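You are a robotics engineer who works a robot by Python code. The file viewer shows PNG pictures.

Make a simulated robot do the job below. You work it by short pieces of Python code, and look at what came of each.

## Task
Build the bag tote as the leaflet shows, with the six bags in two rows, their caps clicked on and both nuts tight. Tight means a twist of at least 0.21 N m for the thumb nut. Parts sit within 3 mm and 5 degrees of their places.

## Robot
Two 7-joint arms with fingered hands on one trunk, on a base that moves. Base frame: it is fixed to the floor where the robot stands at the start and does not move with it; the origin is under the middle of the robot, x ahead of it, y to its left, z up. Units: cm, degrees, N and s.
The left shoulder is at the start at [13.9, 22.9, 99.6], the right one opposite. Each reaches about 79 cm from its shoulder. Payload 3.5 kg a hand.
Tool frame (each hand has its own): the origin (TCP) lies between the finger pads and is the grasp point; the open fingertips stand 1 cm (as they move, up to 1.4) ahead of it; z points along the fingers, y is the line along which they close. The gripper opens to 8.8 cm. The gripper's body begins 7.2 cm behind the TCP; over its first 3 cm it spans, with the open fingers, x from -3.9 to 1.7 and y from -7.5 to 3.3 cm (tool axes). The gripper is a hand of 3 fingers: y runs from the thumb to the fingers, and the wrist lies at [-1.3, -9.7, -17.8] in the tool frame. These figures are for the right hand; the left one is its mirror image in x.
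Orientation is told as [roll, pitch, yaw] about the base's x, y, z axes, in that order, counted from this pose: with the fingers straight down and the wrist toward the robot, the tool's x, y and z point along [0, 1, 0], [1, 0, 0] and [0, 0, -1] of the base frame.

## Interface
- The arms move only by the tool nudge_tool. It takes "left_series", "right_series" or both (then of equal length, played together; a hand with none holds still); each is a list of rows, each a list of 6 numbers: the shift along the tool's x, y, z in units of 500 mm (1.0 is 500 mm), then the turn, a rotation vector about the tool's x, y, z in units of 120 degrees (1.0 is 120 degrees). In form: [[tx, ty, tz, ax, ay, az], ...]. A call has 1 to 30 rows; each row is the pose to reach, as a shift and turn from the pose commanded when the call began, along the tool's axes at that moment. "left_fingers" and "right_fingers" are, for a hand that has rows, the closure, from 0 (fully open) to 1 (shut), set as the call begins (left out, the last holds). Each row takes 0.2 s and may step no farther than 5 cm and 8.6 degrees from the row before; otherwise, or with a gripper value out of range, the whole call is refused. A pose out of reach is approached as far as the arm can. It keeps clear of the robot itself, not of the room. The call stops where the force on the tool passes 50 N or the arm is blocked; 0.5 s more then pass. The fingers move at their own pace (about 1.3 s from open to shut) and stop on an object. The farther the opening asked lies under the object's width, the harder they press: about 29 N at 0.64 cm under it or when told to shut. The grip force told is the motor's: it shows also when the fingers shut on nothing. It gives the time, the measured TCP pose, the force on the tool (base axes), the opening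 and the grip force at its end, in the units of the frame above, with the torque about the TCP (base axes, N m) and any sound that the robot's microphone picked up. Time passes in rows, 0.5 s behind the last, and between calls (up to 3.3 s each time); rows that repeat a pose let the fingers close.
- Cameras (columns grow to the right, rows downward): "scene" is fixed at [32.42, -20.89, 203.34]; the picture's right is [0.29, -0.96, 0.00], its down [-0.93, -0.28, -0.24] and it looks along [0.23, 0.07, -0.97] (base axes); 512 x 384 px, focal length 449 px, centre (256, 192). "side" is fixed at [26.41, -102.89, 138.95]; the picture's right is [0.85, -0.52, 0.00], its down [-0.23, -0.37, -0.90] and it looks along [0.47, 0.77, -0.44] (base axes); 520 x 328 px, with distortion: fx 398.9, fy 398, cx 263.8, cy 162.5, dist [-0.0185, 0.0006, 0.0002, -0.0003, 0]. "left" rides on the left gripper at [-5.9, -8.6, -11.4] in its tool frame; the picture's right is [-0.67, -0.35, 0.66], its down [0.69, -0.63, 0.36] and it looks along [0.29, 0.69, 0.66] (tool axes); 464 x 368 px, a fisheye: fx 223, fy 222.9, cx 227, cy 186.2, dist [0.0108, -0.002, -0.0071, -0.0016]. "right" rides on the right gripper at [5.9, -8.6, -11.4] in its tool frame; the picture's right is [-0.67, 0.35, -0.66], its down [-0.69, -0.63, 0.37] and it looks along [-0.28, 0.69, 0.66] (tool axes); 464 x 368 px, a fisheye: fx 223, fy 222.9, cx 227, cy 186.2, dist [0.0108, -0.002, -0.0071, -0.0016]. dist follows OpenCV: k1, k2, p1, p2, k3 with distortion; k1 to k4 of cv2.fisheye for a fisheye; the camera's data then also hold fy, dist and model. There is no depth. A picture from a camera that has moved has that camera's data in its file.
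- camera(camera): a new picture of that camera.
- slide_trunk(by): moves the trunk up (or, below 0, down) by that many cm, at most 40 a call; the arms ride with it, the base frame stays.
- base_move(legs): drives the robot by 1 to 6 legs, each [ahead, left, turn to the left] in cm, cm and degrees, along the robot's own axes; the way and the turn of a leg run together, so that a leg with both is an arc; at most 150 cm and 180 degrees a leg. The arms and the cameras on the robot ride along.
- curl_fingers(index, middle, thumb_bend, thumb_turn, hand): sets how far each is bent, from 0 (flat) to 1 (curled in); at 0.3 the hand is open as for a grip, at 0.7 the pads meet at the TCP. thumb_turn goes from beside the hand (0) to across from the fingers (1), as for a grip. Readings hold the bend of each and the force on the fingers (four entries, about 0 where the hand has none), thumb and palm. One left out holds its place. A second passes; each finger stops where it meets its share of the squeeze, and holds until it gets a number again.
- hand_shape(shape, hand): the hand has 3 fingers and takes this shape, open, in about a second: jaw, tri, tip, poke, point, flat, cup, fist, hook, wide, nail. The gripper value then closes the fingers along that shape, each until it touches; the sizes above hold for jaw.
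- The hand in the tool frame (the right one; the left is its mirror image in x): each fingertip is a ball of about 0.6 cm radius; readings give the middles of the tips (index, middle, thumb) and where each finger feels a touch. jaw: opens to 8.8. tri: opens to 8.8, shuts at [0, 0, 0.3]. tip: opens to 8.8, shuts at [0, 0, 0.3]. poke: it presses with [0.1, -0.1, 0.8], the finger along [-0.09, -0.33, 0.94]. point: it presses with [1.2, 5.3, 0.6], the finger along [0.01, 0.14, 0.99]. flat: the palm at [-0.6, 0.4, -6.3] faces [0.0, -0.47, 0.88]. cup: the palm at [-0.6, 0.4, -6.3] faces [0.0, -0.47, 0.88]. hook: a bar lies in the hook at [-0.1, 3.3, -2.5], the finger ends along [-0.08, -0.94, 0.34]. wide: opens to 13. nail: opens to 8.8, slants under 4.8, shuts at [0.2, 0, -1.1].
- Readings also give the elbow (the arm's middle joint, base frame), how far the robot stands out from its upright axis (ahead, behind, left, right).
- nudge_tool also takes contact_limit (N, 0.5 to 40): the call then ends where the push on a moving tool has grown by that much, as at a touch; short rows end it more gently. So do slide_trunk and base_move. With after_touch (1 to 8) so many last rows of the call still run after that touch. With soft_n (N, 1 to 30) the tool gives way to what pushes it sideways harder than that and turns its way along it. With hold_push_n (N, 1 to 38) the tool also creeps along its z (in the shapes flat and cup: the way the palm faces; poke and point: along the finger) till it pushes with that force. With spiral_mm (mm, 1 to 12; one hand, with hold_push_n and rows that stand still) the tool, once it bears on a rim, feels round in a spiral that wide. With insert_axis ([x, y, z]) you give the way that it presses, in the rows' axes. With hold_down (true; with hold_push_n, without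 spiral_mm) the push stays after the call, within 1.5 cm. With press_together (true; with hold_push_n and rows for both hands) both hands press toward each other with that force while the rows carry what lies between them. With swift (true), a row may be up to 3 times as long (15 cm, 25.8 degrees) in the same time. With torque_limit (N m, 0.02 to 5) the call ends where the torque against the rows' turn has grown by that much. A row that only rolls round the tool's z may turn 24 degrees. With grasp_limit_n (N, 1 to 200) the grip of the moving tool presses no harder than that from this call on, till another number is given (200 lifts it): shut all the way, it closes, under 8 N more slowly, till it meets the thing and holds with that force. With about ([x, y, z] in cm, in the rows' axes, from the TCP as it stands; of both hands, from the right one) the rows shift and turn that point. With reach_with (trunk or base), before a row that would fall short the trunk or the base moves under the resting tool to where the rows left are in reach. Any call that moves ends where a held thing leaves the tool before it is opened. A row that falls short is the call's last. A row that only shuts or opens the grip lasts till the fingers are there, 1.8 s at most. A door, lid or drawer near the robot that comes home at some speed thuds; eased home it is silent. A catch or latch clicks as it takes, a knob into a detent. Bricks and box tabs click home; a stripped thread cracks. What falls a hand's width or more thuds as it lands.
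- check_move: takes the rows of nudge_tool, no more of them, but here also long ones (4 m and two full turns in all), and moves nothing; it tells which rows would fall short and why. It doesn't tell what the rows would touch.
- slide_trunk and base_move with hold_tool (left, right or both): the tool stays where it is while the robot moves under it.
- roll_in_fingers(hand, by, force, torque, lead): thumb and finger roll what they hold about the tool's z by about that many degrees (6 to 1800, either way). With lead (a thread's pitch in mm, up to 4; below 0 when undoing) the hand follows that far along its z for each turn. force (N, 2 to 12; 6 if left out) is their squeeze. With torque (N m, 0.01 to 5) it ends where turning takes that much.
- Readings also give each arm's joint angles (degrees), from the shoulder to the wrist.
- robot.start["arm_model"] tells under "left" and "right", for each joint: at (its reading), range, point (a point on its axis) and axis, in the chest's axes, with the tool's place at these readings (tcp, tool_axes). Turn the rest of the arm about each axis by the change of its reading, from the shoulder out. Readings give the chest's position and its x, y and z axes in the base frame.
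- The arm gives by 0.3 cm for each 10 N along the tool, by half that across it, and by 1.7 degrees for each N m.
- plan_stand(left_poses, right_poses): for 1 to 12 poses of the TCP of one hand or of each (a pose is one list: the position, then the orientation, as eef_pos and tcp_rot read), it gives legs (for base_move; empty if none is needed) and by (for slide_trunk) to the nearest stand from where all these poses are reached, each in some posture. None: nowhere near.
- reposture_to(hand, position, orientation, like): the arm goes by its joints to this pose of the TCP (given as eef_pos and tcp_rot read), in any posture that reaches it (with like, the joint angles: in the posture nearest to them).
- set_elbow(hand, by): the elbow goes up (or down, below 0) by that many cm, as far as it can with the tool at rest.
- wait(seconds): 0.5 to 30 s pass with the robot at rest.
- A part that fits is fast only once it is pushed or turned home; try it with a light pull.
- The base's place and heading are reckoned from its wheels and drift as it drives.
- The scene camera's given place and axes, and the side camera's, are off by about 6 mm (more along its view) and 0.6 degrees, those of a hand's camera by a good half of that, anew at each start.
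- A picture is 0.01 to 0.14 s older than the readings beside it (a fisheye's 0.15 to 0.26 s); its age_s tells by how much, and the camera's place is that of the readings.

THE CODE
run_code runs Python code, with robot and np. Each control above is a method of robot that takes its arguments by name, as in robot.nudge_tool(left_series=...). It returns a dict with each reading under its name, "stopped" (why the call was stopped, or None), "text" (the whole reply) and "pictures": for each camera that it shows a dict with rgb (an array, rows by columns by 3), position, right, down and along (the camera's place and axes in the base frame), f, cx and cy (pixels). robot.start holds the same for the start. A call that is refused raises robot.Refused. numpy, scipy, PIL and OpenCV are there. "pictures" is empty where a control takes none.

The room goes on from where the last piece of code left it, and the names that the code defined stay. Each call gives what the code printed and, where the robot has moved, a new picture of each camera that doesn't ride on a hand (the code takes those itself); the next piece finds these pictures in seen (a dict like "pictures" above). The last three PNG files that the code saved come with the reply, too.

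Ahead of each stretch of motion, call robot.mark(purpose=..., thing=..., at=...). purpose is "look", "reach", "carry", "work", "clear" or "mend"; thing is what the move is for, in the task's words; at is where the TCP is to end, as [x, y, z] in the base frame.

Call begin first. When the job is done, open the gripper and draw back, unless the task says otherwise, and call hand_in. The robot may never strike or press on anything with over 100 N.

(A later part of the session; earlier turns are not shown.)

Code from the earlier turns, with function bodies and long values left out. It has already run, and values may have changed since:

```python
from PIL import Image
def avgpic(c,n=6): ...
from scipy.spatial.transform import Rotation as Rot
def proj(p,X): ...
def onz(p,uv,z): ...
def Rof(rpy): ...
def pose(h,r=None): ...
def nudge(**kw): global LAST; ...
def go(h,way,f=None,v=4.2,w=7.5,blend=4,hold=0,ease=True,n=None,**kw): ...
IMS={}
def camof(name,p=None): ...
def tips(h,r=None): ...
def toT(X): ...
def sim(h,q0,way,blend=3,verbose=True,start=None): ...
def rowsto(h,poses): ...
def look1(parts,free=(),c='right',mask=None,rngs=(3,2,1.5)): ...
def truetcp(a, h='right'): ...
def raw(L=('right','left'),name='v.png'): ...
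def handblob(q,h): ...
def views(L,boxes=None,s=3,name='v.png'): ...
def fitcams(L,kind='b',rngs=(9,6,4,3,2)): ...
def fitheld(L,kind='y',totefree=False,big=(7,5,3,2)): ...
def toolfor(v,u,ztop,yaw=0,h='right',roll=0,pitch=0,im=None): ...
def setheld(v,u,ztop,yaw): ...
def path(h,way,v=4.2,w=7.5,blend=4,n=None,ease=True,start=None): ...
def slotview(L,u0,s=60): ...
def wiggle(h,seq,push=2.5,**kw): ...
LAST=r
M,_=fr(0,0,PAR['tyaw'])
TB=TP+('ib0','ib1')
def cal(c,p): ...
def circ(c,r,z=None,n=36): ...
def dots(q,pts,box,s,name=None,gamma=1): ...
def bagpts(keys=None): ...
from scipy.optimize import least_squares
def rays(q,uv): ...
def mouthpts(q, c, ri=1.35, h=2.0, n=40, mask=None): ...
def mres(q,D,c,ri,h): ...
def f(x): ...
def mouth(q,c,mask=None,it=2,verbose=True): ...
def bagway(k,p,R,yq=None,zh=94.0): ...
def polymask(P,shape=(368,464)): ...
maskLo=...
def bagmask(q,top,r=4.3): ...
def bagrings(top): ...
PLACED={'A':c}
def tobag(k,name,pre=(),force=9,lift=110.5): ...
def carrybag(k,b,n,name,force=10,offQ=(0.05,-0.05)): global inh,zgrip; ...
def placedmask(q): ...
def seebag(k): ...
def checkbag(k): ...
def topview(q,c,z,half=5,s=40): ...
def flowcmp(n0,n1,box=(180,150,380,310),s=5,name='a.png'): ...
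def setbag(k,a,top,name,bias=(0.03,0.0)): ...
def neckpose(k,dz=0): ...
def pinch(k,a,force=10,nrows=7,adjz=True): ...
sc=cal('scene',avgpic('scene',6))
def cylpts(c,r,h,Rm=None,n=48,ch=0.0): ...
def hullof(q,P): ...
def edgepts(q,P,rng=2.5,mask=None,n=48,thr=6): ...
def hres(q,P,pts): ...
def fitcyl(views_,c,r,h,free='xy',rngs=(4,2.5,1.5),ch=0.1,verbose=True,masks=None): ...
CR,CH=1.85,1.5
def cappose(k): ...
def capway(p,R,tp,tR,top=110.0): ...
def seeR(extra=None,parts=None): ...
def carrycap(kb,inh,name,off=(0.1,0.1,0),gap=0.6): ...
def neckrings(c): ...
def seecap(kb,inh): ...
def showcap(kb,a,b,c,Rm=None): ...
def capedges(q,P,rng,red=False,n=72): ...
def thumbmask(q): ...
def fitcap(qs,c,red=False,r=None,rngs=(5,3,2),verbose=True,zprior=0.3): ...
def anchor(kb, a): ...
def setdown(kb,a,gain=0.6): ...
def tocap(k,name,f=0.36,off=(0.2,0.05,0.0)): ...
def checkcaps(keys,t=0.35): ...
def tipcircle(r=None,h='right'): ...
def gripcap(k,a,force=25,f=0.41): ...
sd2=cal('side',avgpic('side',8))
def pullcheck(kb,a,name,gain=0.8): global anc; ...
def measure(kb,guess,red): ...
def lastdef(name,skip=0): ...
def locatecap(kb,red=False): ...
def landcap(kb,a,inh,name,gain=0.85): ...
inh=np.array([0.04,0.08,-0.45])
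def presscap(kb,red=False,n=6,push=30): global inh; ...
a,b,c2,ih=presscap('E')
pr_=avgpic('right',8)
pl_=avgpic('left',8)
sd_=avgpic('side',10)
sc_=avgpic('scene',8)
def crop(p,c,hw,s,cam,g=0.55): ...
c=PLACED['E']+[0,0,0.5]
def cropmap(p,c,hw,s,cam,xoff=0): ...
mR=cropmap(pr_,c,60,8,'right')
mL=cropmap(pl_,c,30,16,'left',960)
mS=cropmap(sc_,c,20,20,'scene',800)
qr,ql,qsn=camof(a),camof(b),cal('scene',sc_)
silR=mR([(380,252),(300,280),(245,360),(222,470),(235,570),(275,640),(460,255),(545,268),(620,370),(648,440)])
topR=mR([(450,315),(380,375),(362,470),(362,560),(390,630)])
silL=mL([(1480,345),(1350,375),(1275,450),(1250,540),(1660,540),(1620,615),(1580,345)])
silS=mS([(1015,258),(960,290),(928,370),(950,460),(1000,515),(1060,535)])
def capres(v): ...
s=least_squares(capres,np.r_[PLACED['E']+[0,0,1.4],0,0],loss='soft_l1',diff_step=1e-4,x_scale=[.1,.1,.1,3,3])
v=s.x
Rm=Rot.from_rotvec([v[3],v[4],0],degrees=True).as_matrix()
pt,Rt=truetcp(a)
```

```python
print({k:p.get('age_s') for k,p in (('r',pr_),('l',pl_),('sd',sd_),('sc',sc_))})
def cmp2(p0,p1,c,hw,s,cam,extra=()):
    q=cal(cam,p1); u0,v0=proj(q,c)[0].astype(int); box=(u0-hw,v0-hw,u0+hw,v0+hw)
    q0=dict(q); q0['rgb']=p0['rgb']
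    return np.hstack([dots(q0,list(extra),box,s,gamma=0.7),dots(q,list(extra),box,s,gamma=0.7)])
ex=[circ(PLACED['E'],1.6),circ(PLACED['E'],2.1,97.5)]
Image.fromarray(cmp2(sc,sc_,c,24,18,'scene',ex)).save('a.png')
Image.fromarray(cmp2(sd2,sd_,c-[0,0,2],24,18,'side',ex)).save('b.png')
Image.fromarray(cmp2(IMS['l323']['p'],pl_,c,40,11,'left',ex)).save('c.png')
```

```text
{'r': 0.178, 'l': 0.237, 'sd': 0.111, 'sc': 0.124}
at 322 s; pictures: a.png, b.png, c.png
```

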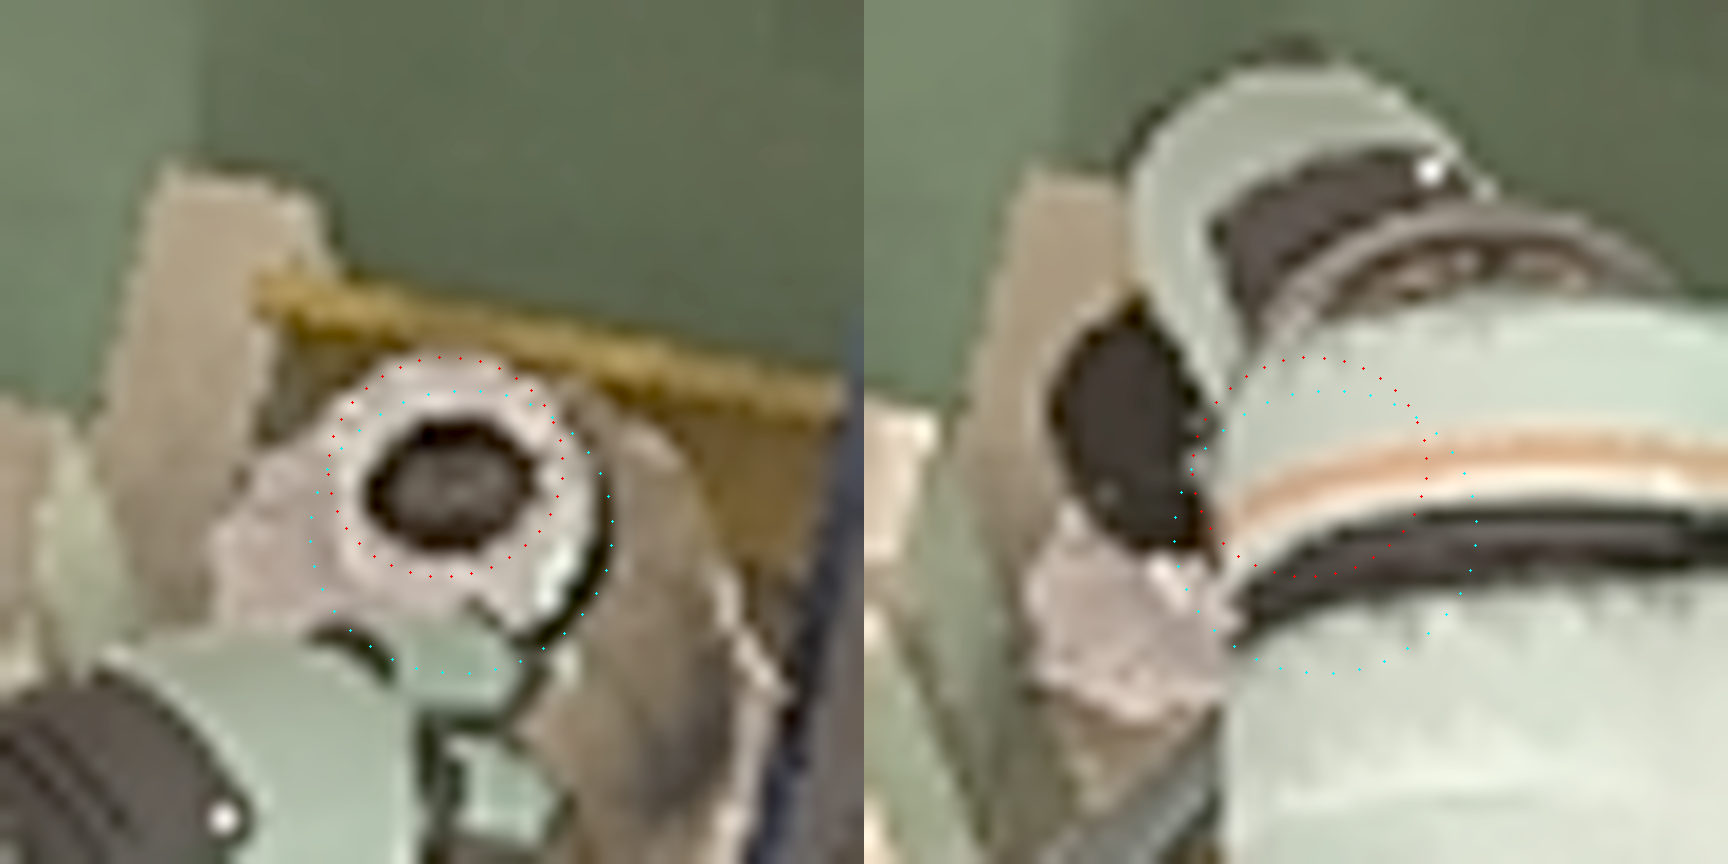

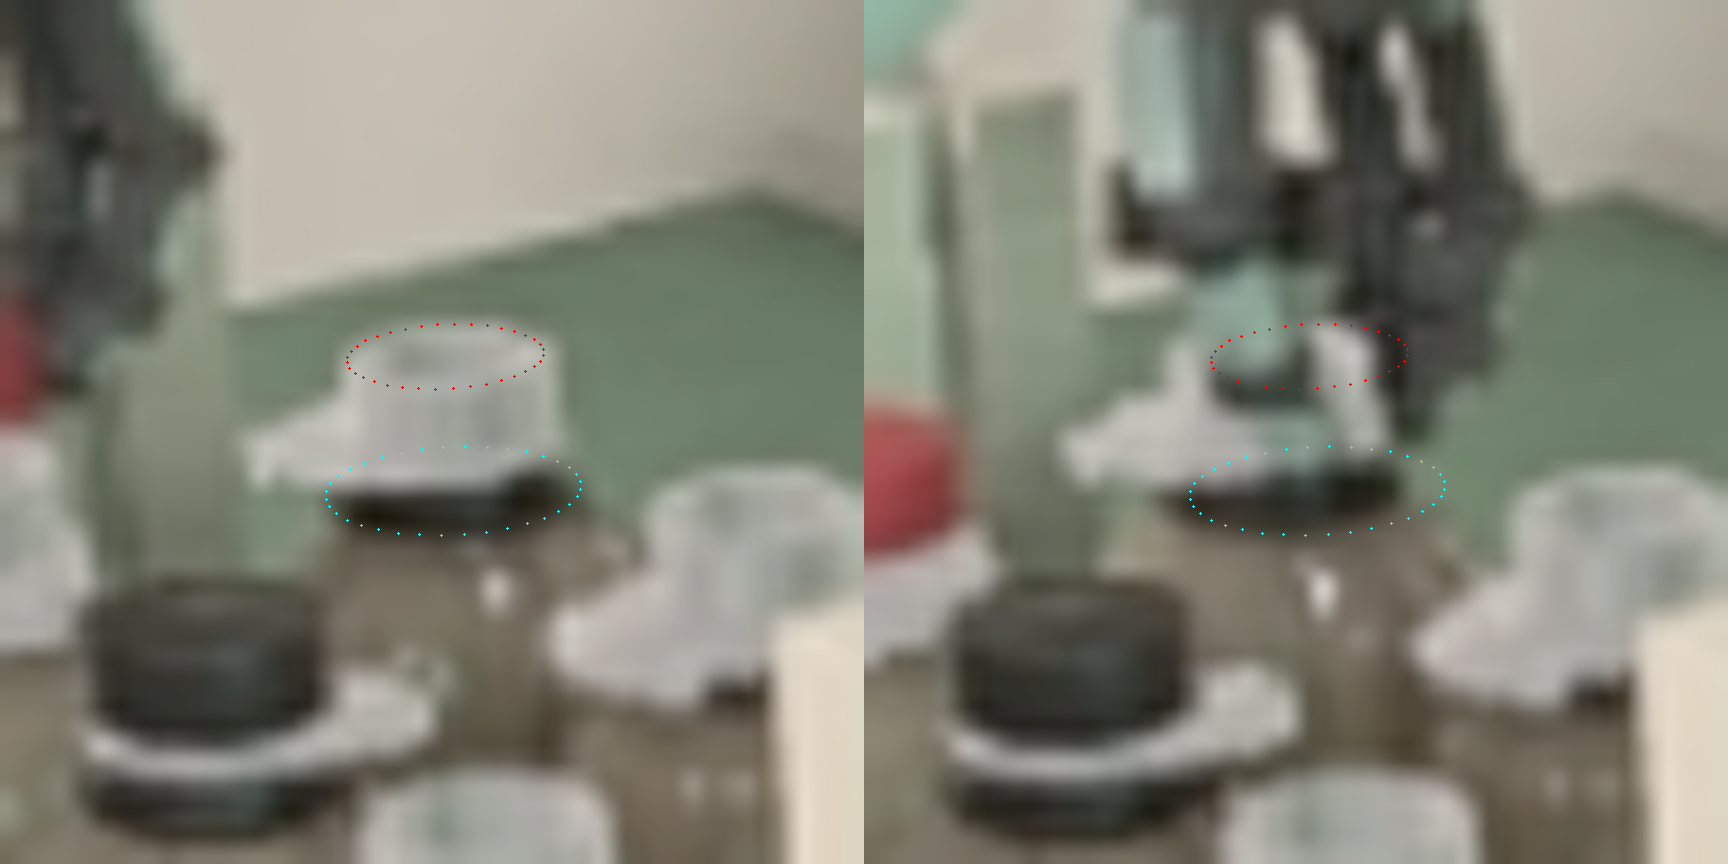

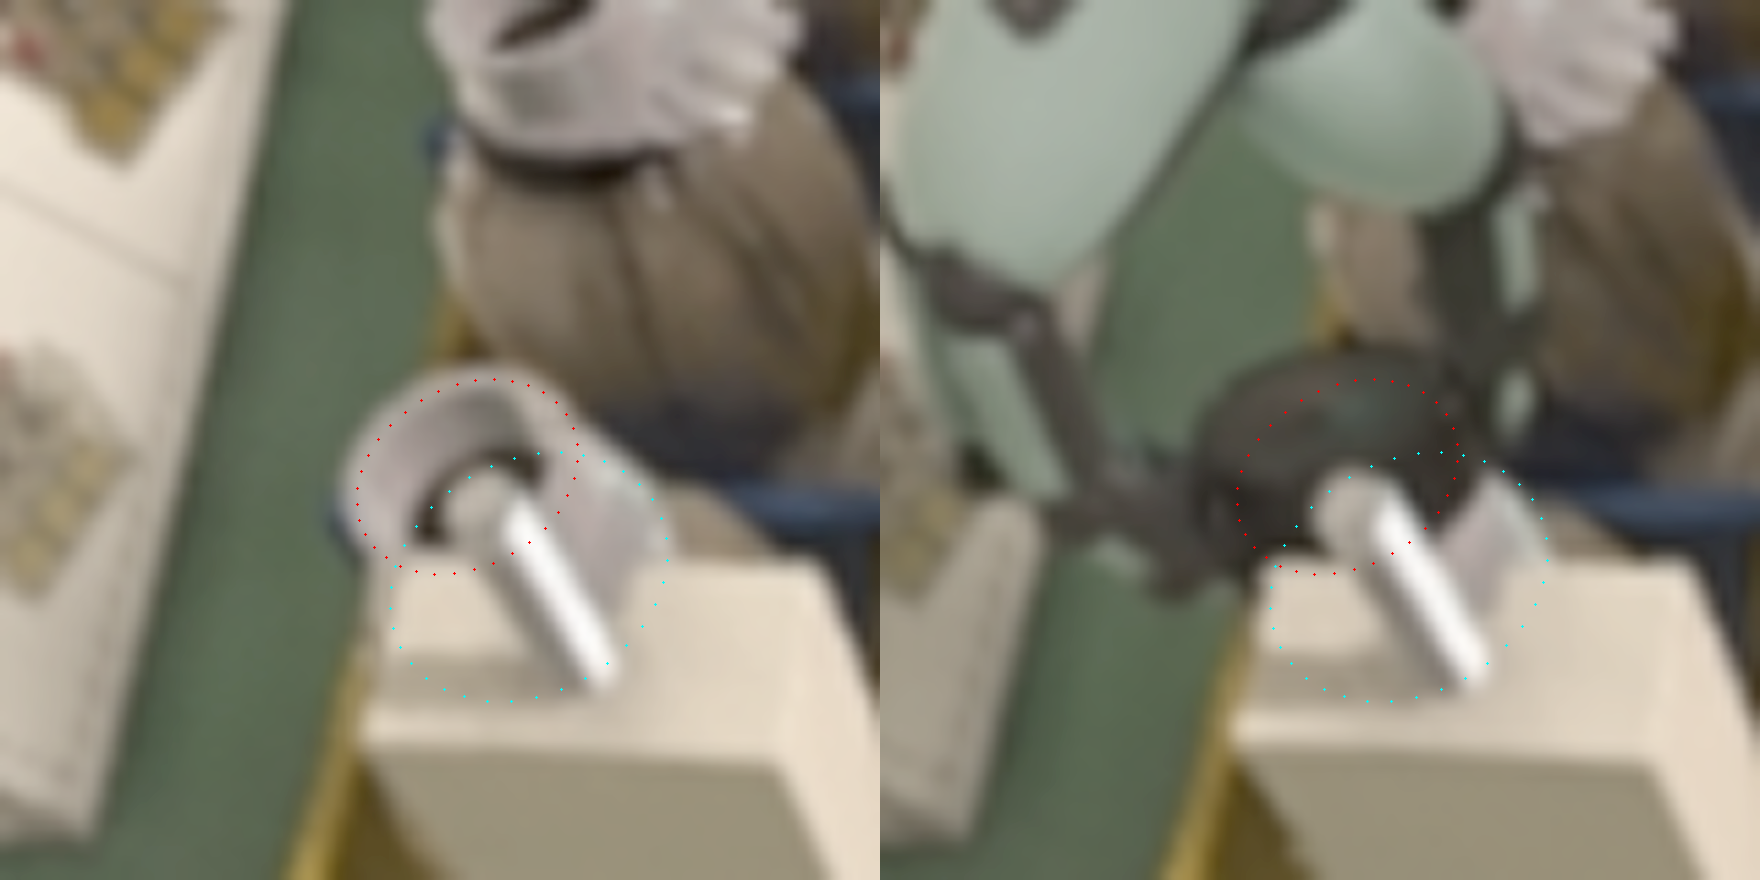

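```python
p,R=pose('right')
robot.mark(purpose='mend',thing='black cap',at=list(p+[0,0,3]))
r=nudge(right_series=rowsto('right',[(p+[0,0,z],R) for z in (0.2,0.3,0.6,1.5,2.6,3.2,3.3,3.3)]),right_fingers=0.41)
raw()
```

```text
t=323.8 stopped=None
 right: pos [70.68, 0.67, 102.03] rot [-0.1, 0.0, 35.0] F [-0.2, 0.7, -0.1] T [0.01, 0.03, 0.01] w 5.0 grip 0.1 ff [0.0, 0.1, 0.0, 0.1, 0.0, 0.0] q [127.0, 28.2, -93.0, 80.5, 107.5, -61.6, 66.8]
  >> right joints allow a turn about the tool's z of: [40.0, -80.0] | heard: thud
at 324 s; pictures: scene, side, v.png
```

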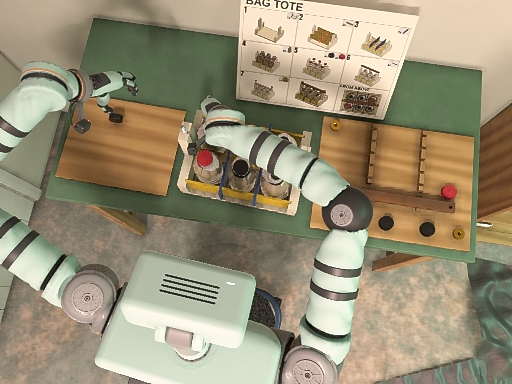

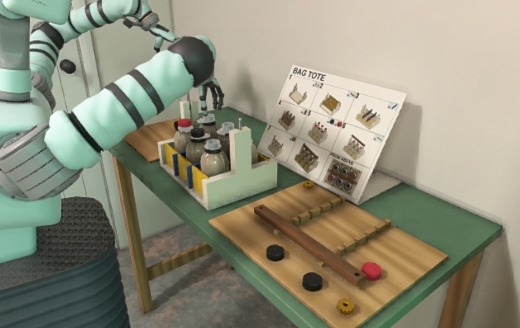

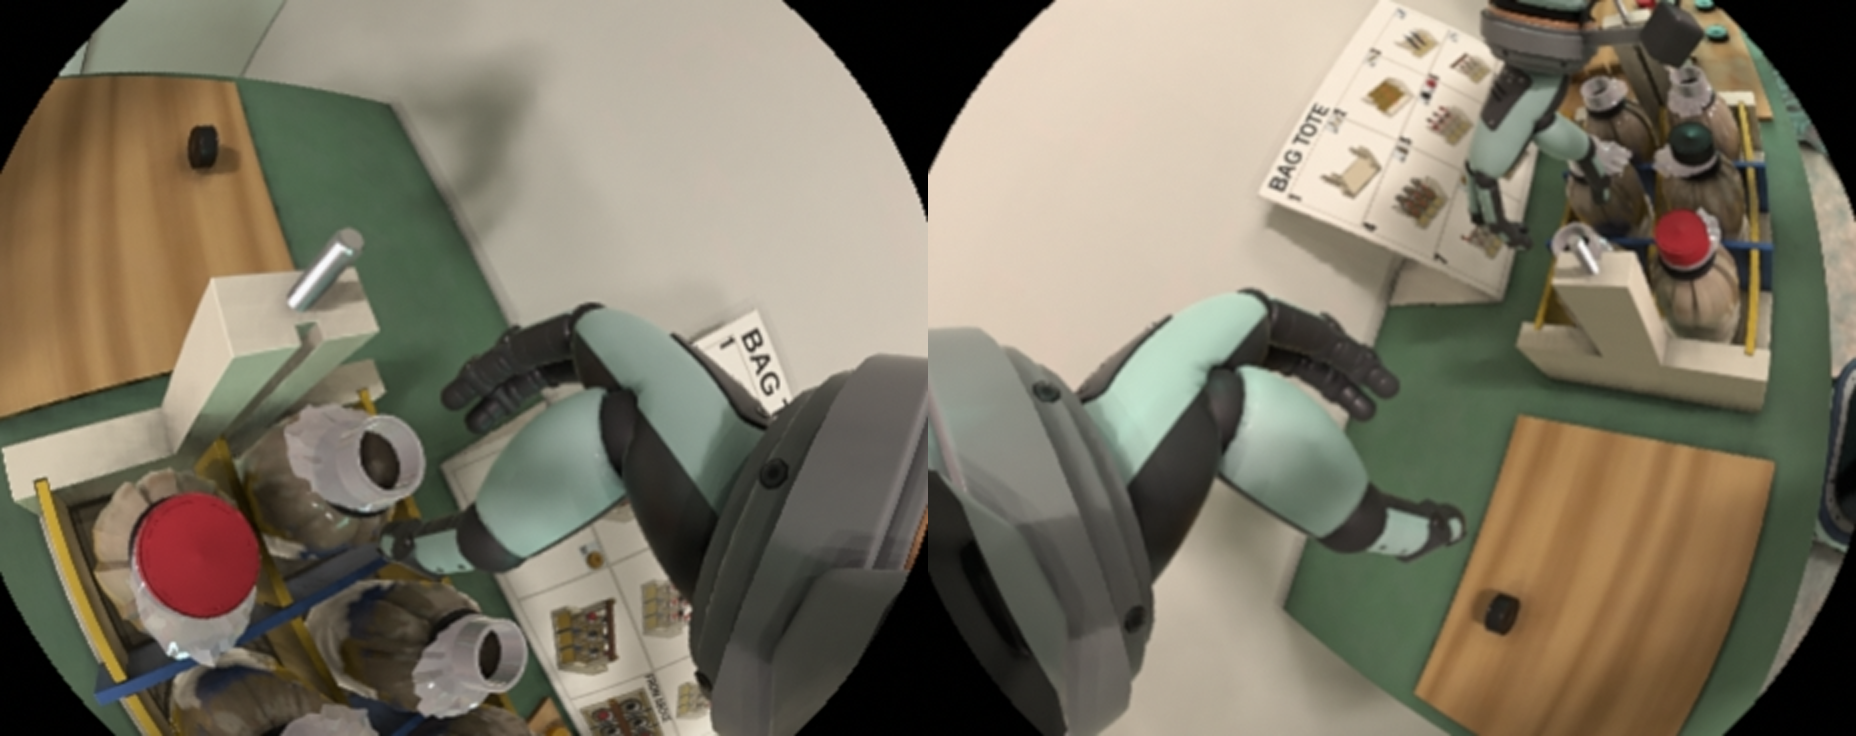

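```python
PS={c:avgpic(c,3) for c in ('left','right','scene','side')}
def darkblob(p,uv,hw=14):
    u,v=map(int,uv); g=p['rgb'].astype(float).mean(2)[v-hw:v+hw,u-hw:u+hw]; w=np.clip(62-g,0,15); yy,xx=np.mgrid[v-hw:v+hw,u-hw:u+hw]
    return np.array([(w*xx).sum(),(w*yy).sum()])/w.sum()
ims=[]
for c_,uv,hw in (('left',(287,306),14),('right',(101,73),14),('scene',(116,118),8)):
    q=cal(c_,PS[c_]); b_=darkblob(PS[c_],uv,hw); print(c_,PS[c_]['age_s'],b_,onz(q,b_,87.5))
    ims.append(dots(q,[],(uv[0]-20,uv[1]-20,uv[0]+20,uv[1]+20),14,gamma=0.6))
Image.fromarray(np.hstack(ims)).save('a.png')
print(onz(cal('scene',PS['scene']),(78,96),85.65),onz(cal('scene',PS['scene']),(57,175),85.65),onz(cal('scene',PS['scene']),(93,20),85.05),onz(cal('scene',PS['scene']),(46,197),85.05))
```

```text
left 0.248 [286.61 306.46] [70.1  29.78 87.5 ]
right 0.155 [100.98  73.63] [70.14 29.79 87.5 ]
scene 0.068 [115.02 117.07] [70.25 30.12 87.5 ]
[74.03 43.27 85.65] [50.63 40.25 85.65] [98.56 48.29 85.05] [44.16 41.1  85.05]
at 324 s; pictures: a.png
```

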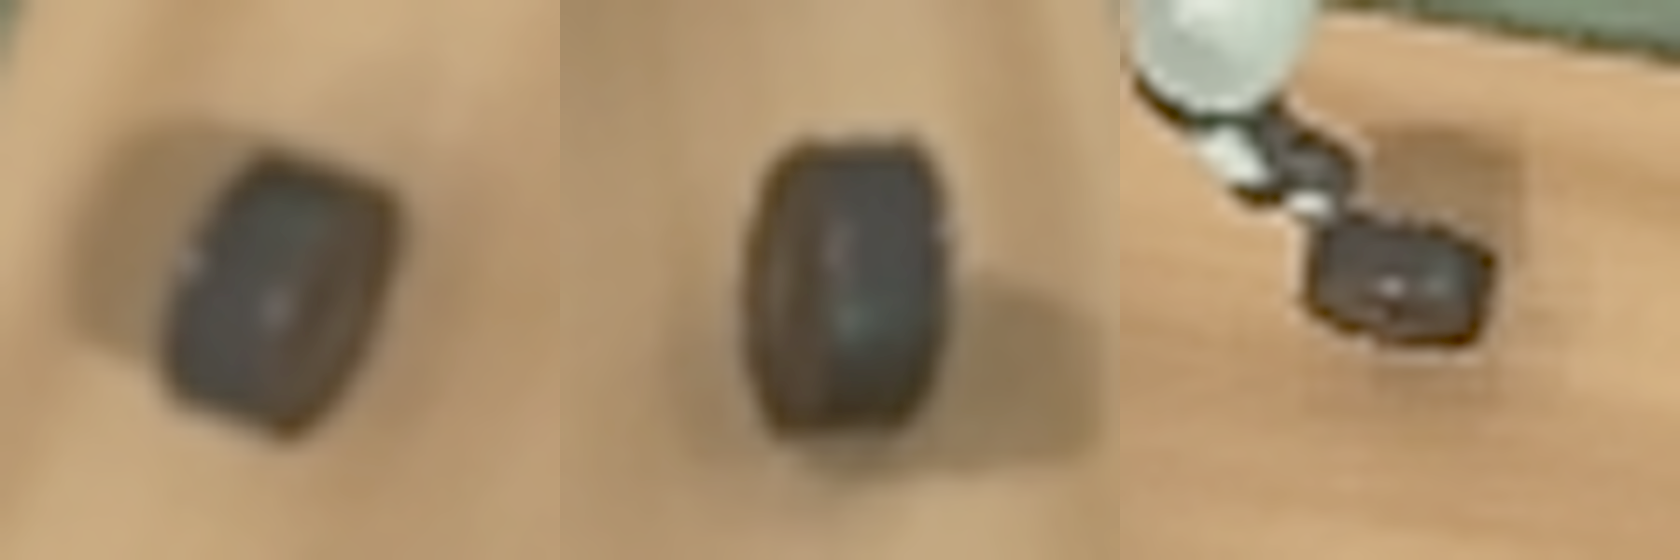

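```python
q0=cal('left',avgpic('left',1)); b=look1(TB+('leaf','tray'),c='left',mask=maskLo|placedmask(q0)|handblob(q0,'right')); a=seeR()
qs=[camof(b),camof(a)]
def edgecap(v):
    ax=np.array([-np.cos(np.radians(v[2])),-np.sin(np.radians(v[2])),0]); Rm=np.c_[np.cross([0,0,1],ax),[0,0,1],ax]
    return cylpts(np.r_[v[:2],85.65+CR]+ax*0.75,CR,CH,Rm,ch=0.2)
v=np.array([70.1,29.8,5.0])
for rg in (3,2,1.5):
    pts=[capedges(q,edgecap(v),rg) for q in qs]
    s=least_squares(lambda v:np.concatenate([hres(q,edgecap(v),p) for q,p in zip(qs,pts)]),v,loss='cauchy',f_scale=0.3,diff_step=1e-4); v=s.x
print(v,[len(p) for p in pts],np.median(np.abs(s.fun))); FC=v.copy()
ims=[]
for q in qs:
    u0,v0=proj(q,np.r_[v[:2],87.5])[0].astype(int); ims.append(dots(q,[edgecap(v)],(u0-20,v0-20,u0+20,v0+20),18,gamma=0.5))
Image.fromarray(np.hstack(ims)).save('a.png')
cE=mouth(qs[1],PLACED['E']); print('E',toT(cE)); PLACED['E']=cE
print('board far edge',[onz(qs[0],(x/2,y/2),85.65).round(1) for x,y in ((1520-928,417),(1415-928,692))])
```

```text
{'l333': (186, 0.16)}
l333 [-0.12  0.12 -0.08 -0.05 -0.05  0.  ]
{'r334': (240, 0.26)}
r334 [-0.18 -0.05  0.15  0.12  0.18 -0.05]
[70.06 29.97  7.98] [63, 53] 0.2911890978662939
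mouth [70.28  1.54 99.84] n 40 med res 0.18
E [ 3.85  9.61 99.84]
board far edge [array([77.7, 12.7, 85.6]), array([74.9, 43.1, 85.6])]
at 324 s; pictures: a.png
```

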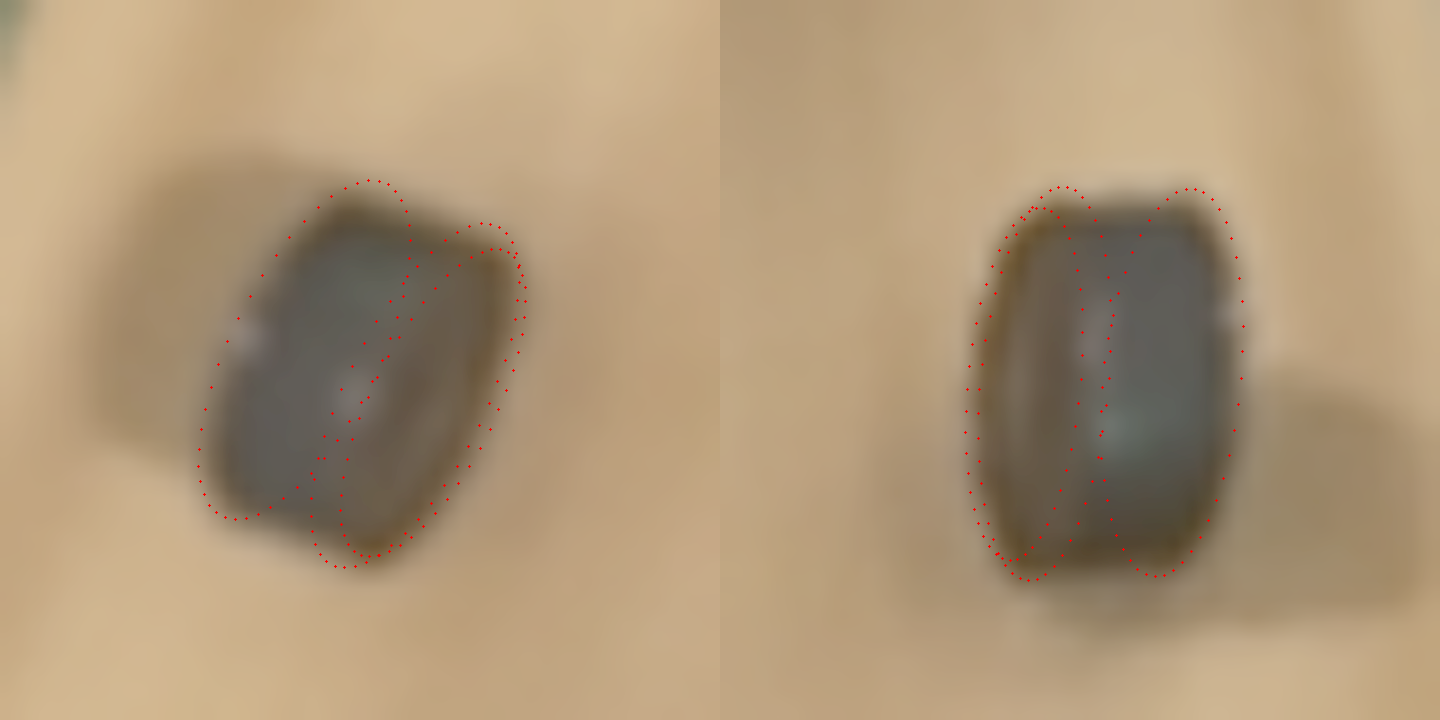

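```python
hd=np.array([np.cos(np.radians(8)),np.sin(np.radians(8)),0]); Rl8=Rof([0,0,8])
st=np.r_[FC[:2],89.0]+hd*1.8+[0.05,-0.2,0]
wl=[(st+[0,0,9],Rl8),(st,Rl8)]
sim('left',LAST['left_joint angles'],wl)
p,R=pose('right'); g,Rg=cappose('k2'); g=g+[0.2,0.05,0]; wr=capway(p,R,g+[0,0,1.8],Rg,top=111)
sim('right',LAST['right_joint angles'],wr,blend=7)
robot.mark(purpose='mend',thing='fallen black cap',at=list(st))
n=max(len(path('left',wl)),len(path('right',wr,blend=7)))
rl=path('left',wl,n=n); rr=path('right',wr,blend=7,n=n)
r=nudge(left_series=rl+[rl[-1]],right_series=rr+[rr[-1]],left_fingers=0.2,right_fingers=0.41)
print(tips('left'))
q=cal('left',avgpic('left',4)); dots(q,[edgecap(FC),tips('left')],(170,130,350,300),6,'a.png',gamma=0.6); raw()
```

```text
[ 87.  95. -88. 104.  83. -50.  64.] elbow [ 36.17  39.47 115.75] min clear [37.4 23.3 23.2 23.3] margin 32
[  97.  107. -104.  116.  124.  -36.  -17.] elbow [ 29.99 -63.81 118.13] min clear [21.2 19.9 15.1 14.1] margin 21
t=329.4 stopped=None
 left: pos [72.02, 29.8, 88.82] rot [-0.1, 0.1, 7.8] F [0.6, -0.3, 0.5] T [-0.01, 0.02, 0.02] w 6.96 grip 0.1 ff [0.1, 0.0, 0.1, 0.0, 0.0, 0.0] q [85.9, 94.6, -86.9, 103.3, 82.6, -50.0, 64.2]
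 right: pos [61.84, -48.12, 88.5] rot [0.1, 0.1, 39.9] F [-0.3, -0.3, -0.5] T [0.0, 0.0, -0.04] w 5.04 grip 0.1 ff [0.0, 0.0, 0.1, 0.1, 0.0, 0.0] q [89.0, 106.2, -94.8, 115.8, 123.4, -36.3, -16.1]
  >> left joints allow a turn about the tool's z of: [120.0, -90.0] | right joints allow a turn about the tool's z of: [0.0, -80.0]
[[76.14 29.83 88.6 ]
 [75.9  31.24 88.52]
 [67.86 29.25 88.64]]
at 329 s; pictures: scene, side, a.png, v.png
```

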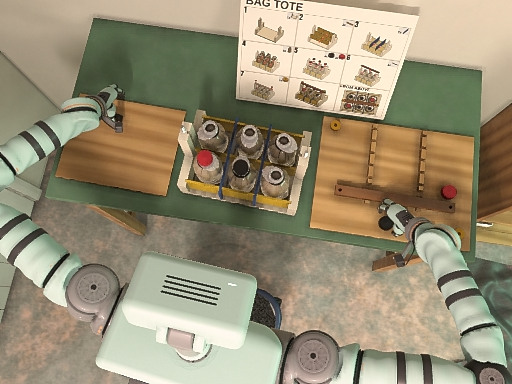

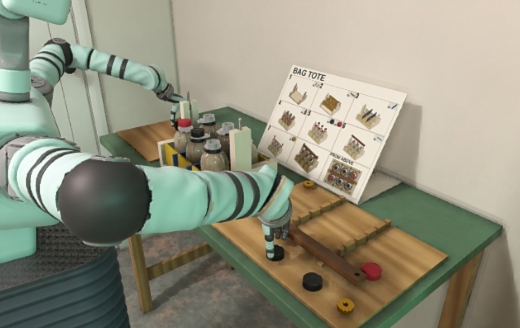

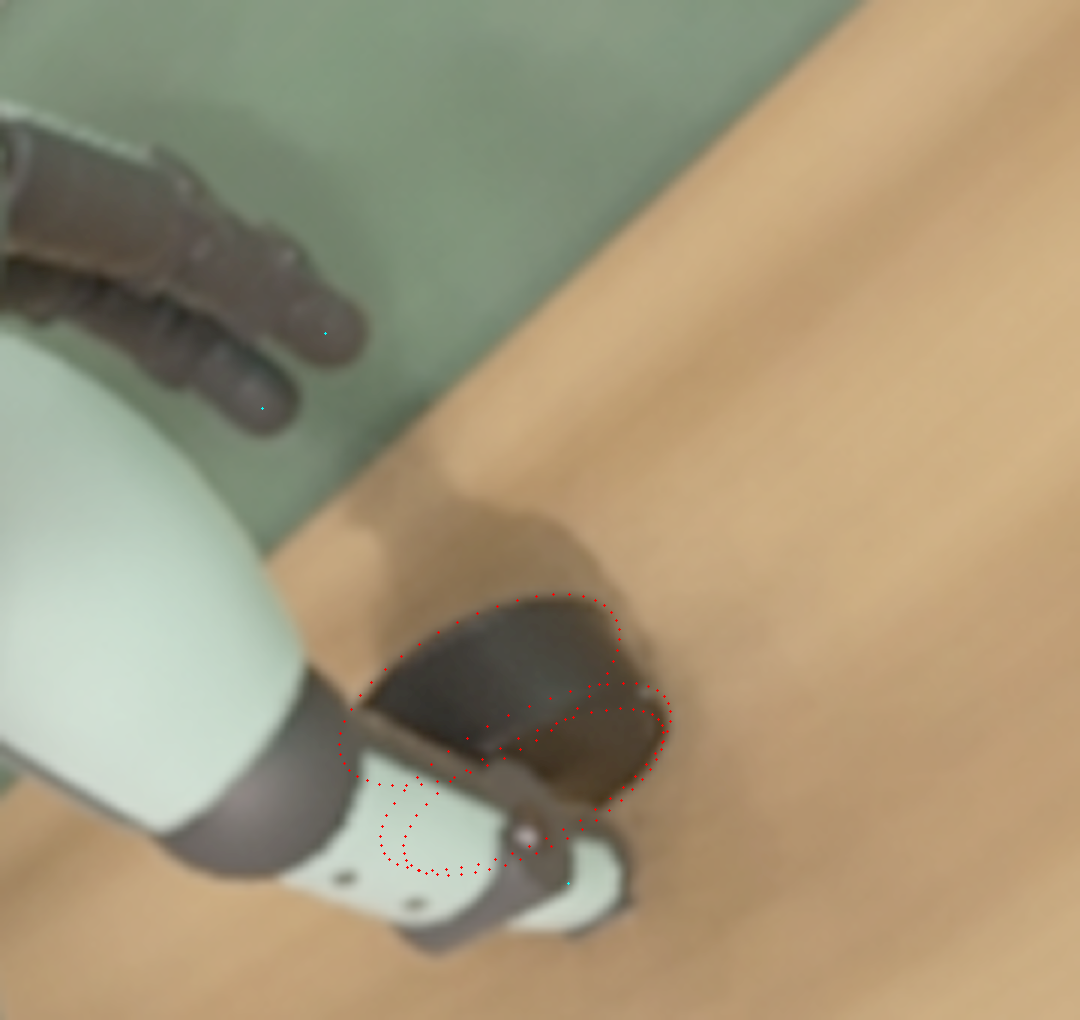

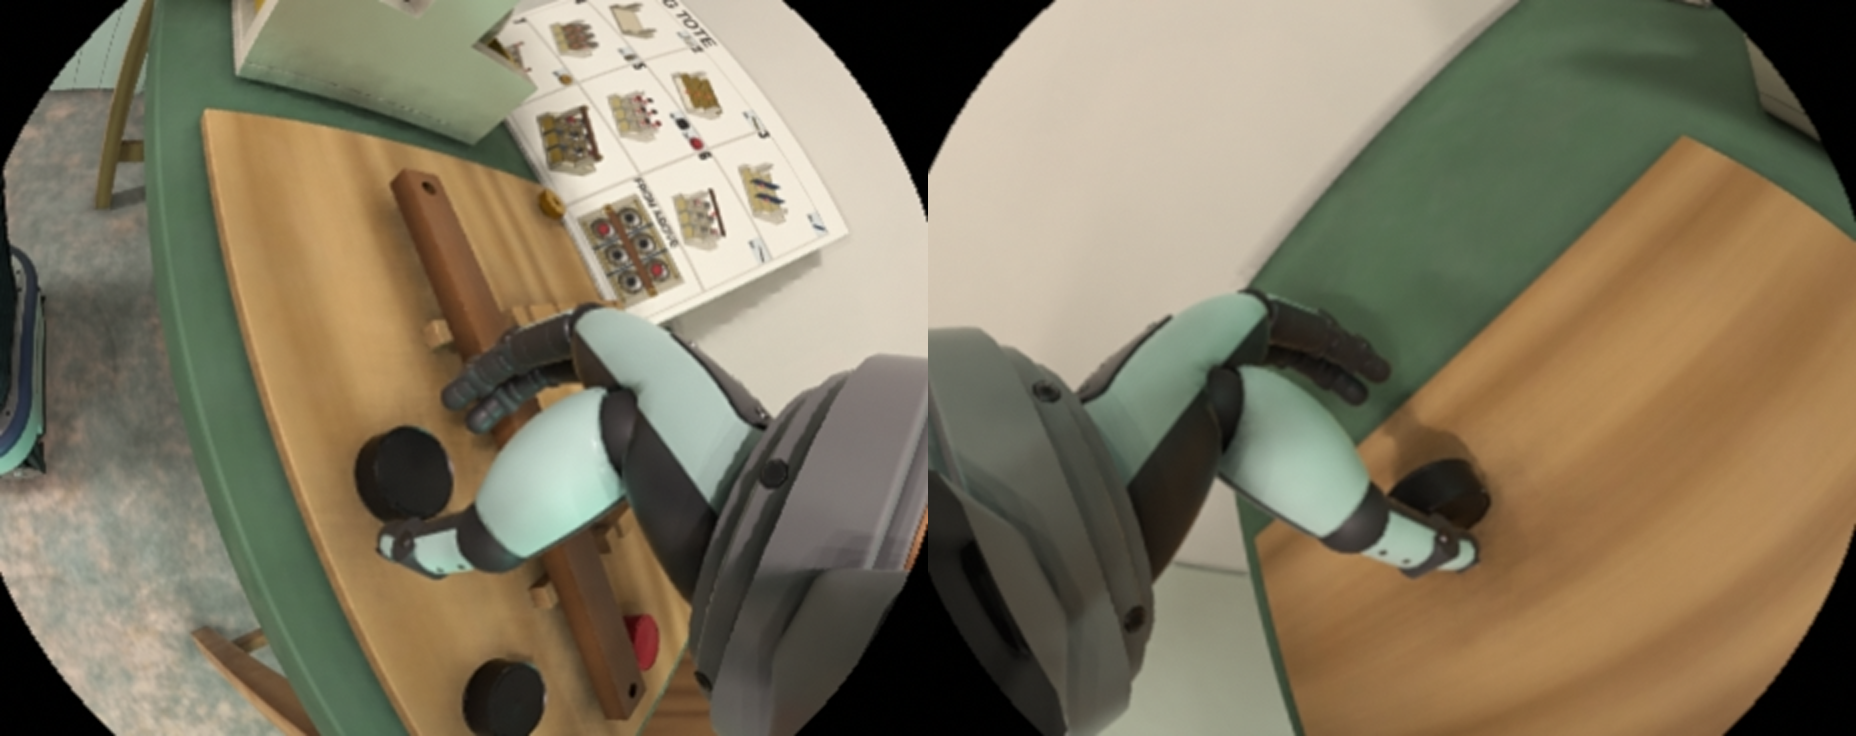

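```python
p,R=pose('left'); side=np.array([-hd[1],hd[0],0])
robot.mark(purpose='mend',thing='fallen black cap',at=list(p+hd*3))
rows=rowsto('left',[(p+side*0.35+hd*s_+[0,0,0.15],R) for s_ in (0.3,0.8,1.4,2.0,2.5,2.9,3.0,3.0)])
r=nudge(left_series=rows)
q=cal('left',avgpic('left',4)); dots(q,[tips('left')],(170,130,350,300),6,'a.png',gamma=0.6)
```

```text
t=331.3 stopped=None
 left: pos [74.85, 30.5, 89.08] rot [-0.1, 0.1, 7.8] F [-0.8, 0.2, 0.3] T [0.01, 0.03, -0.02] w 6.96 grip 0.1 ff [0.1, 0.0, 0.1, 0.1, 0.0, 0.0] q [86.3, 90.2, -86.1, 95.2, 86.8, -49.9, 58.5]
  >> left joints allow a turn about the tool's z of: [100.0, -120.0]
at 331 s; pictures: scene, side, a.png
```

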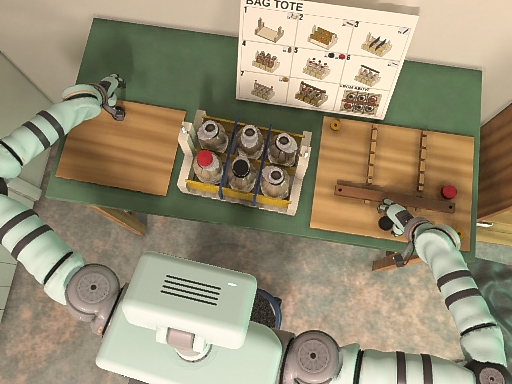

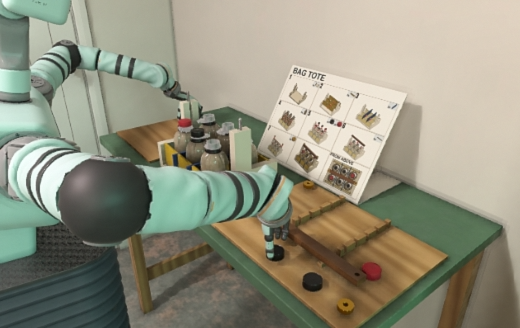

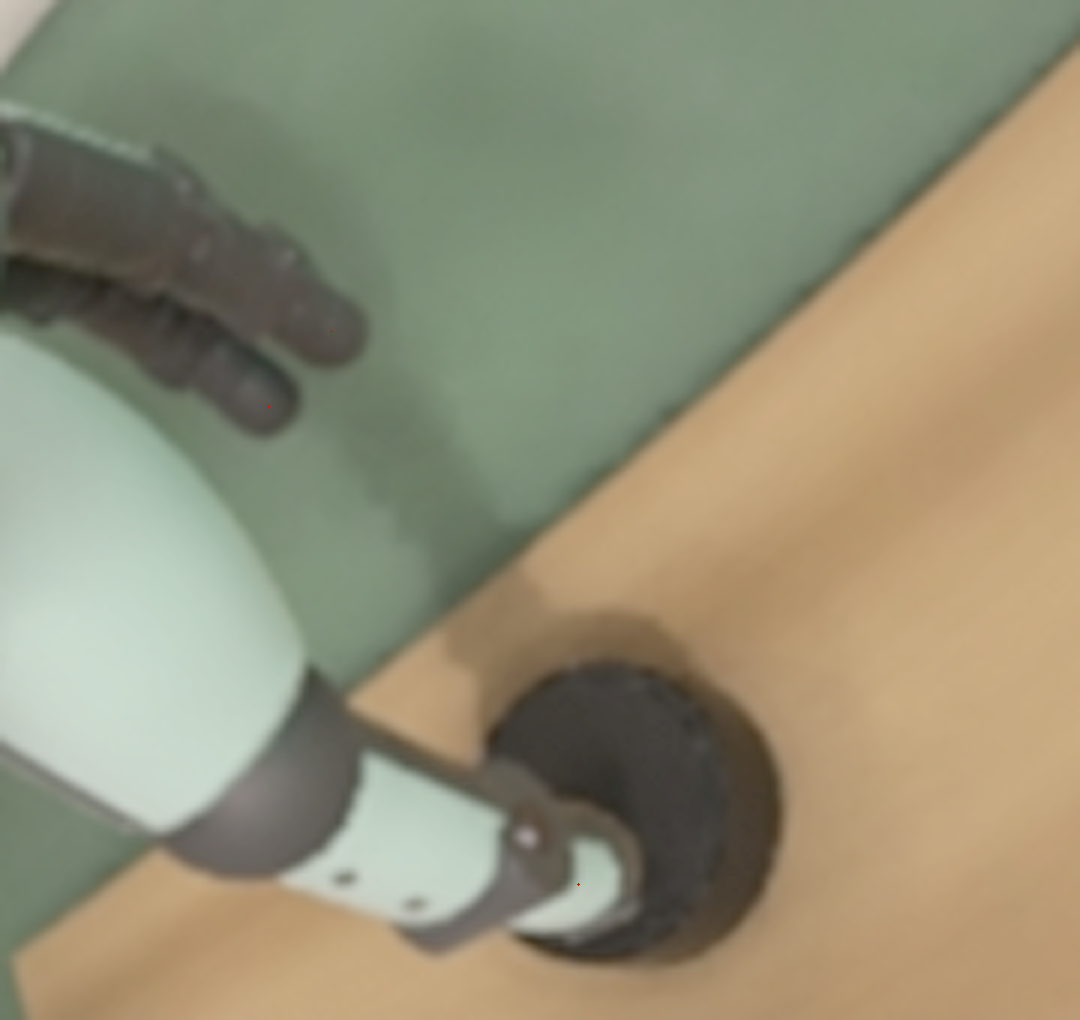

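```python
c0=onz(q,(170+610/6,130+810/6),87.15)
tm=polymask([(150,200),(225,235),(262,255),(280,270),(280,292),(240,295),(150,280)])
x=fitcyl([q],c0,CR,CH,ch=0.2,masks=[tm],rngs=(5,3,2)); c=np.array([x['x'],x['y'],87.15])
p,R=pose('left'); print(c,R.T@(c-p))
g=np.r_[c[:2],86.9]-R@[0.0,0.25,0]
robot.mark(purpose='mend',thing='fallen black cap',at=list(g))
r=go('left',[(g+[0,0,2.0],R),(g,R)],f=0.36,v=1.3,blend=0.7)
q=cal('left',avgpic('left',3)); x=fitcyl([q],c,CR,CH,ch=0.2,masks=[polymask([(150,200),(205,232),(250,240),(275,250),(275,292),(150,292)])],rngs=(4,2.5)); c=np.array([x['x'],x['y'],87.15]); p,R=pose('left'); print('in tool',R.T@(c-p))
r=nudge(left_series=[[0]*6]*3,left_fingers=1.0,grasp_limit_n=15); print(r['left_fingertips'],tipcircle(h='left'))
q=cal('left',avgpic('left',3)); _=dots(q,[cylpts(c,CR,CH,ch=0.2),tips('left')],(170,150,310,290),7,'a.png',gamma=0.6)
```

```text
{'x': 71.97, 'y': 30.43, 'z': 87.15, 'r': 1.85, 'h': 1.5} [29] 0.2
[71.97 30.43 87.15] [ 0.32 -2.86  1.93]
t=333.0 stopped=None
 left: pos [71.78, 30.42, 86.94] rot [0.0, 0.0, 7.8] F [-0.3, 0.3, 0.5] T [0.0, 0.0, -0.02] w 5.56 grip 0.0 ff [0.0, 0.5, 0.0, 0.0, 0.0, 0.0] q [82.5, 94.0, -86.5, 102.4, 79.5, -46.9, 64.4]
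  >> left joints allow a turn about the tool's z of: [10.0, -90.0]
{'x': 71.91, 'y': 30.25, 'z': 87.15, 'r': 1.85, 'h': 1.5} [31] 0.24
in tool [-0.18  0.11 -0.21]
t=334.9 stopped=None
 left: pos [71.79, 30.4, 86.93] rot [-0.1, 0.1, 7.8] F [0.0, -0.5, 0.0] T [0.0, -0.01, 0.01] w 3.12 grip 10.3 ff [6.3, 3.0, 0.0, 0.0, 9.4, 0.1] q [82.5, 93.9, -86.5, 102.4, 79.5, -46.9, 64.4]
  >> left joints allow a turn about the tool's z of: [10.0, -90.0]
[[-0.55, 2.05, 0.31], [0.88, 1.92, 0.24], [-0.03, -2.33, 0.26]] [-0.03 -0.11  2.22]
at 335 s; pictures: scene, side, a.png
```

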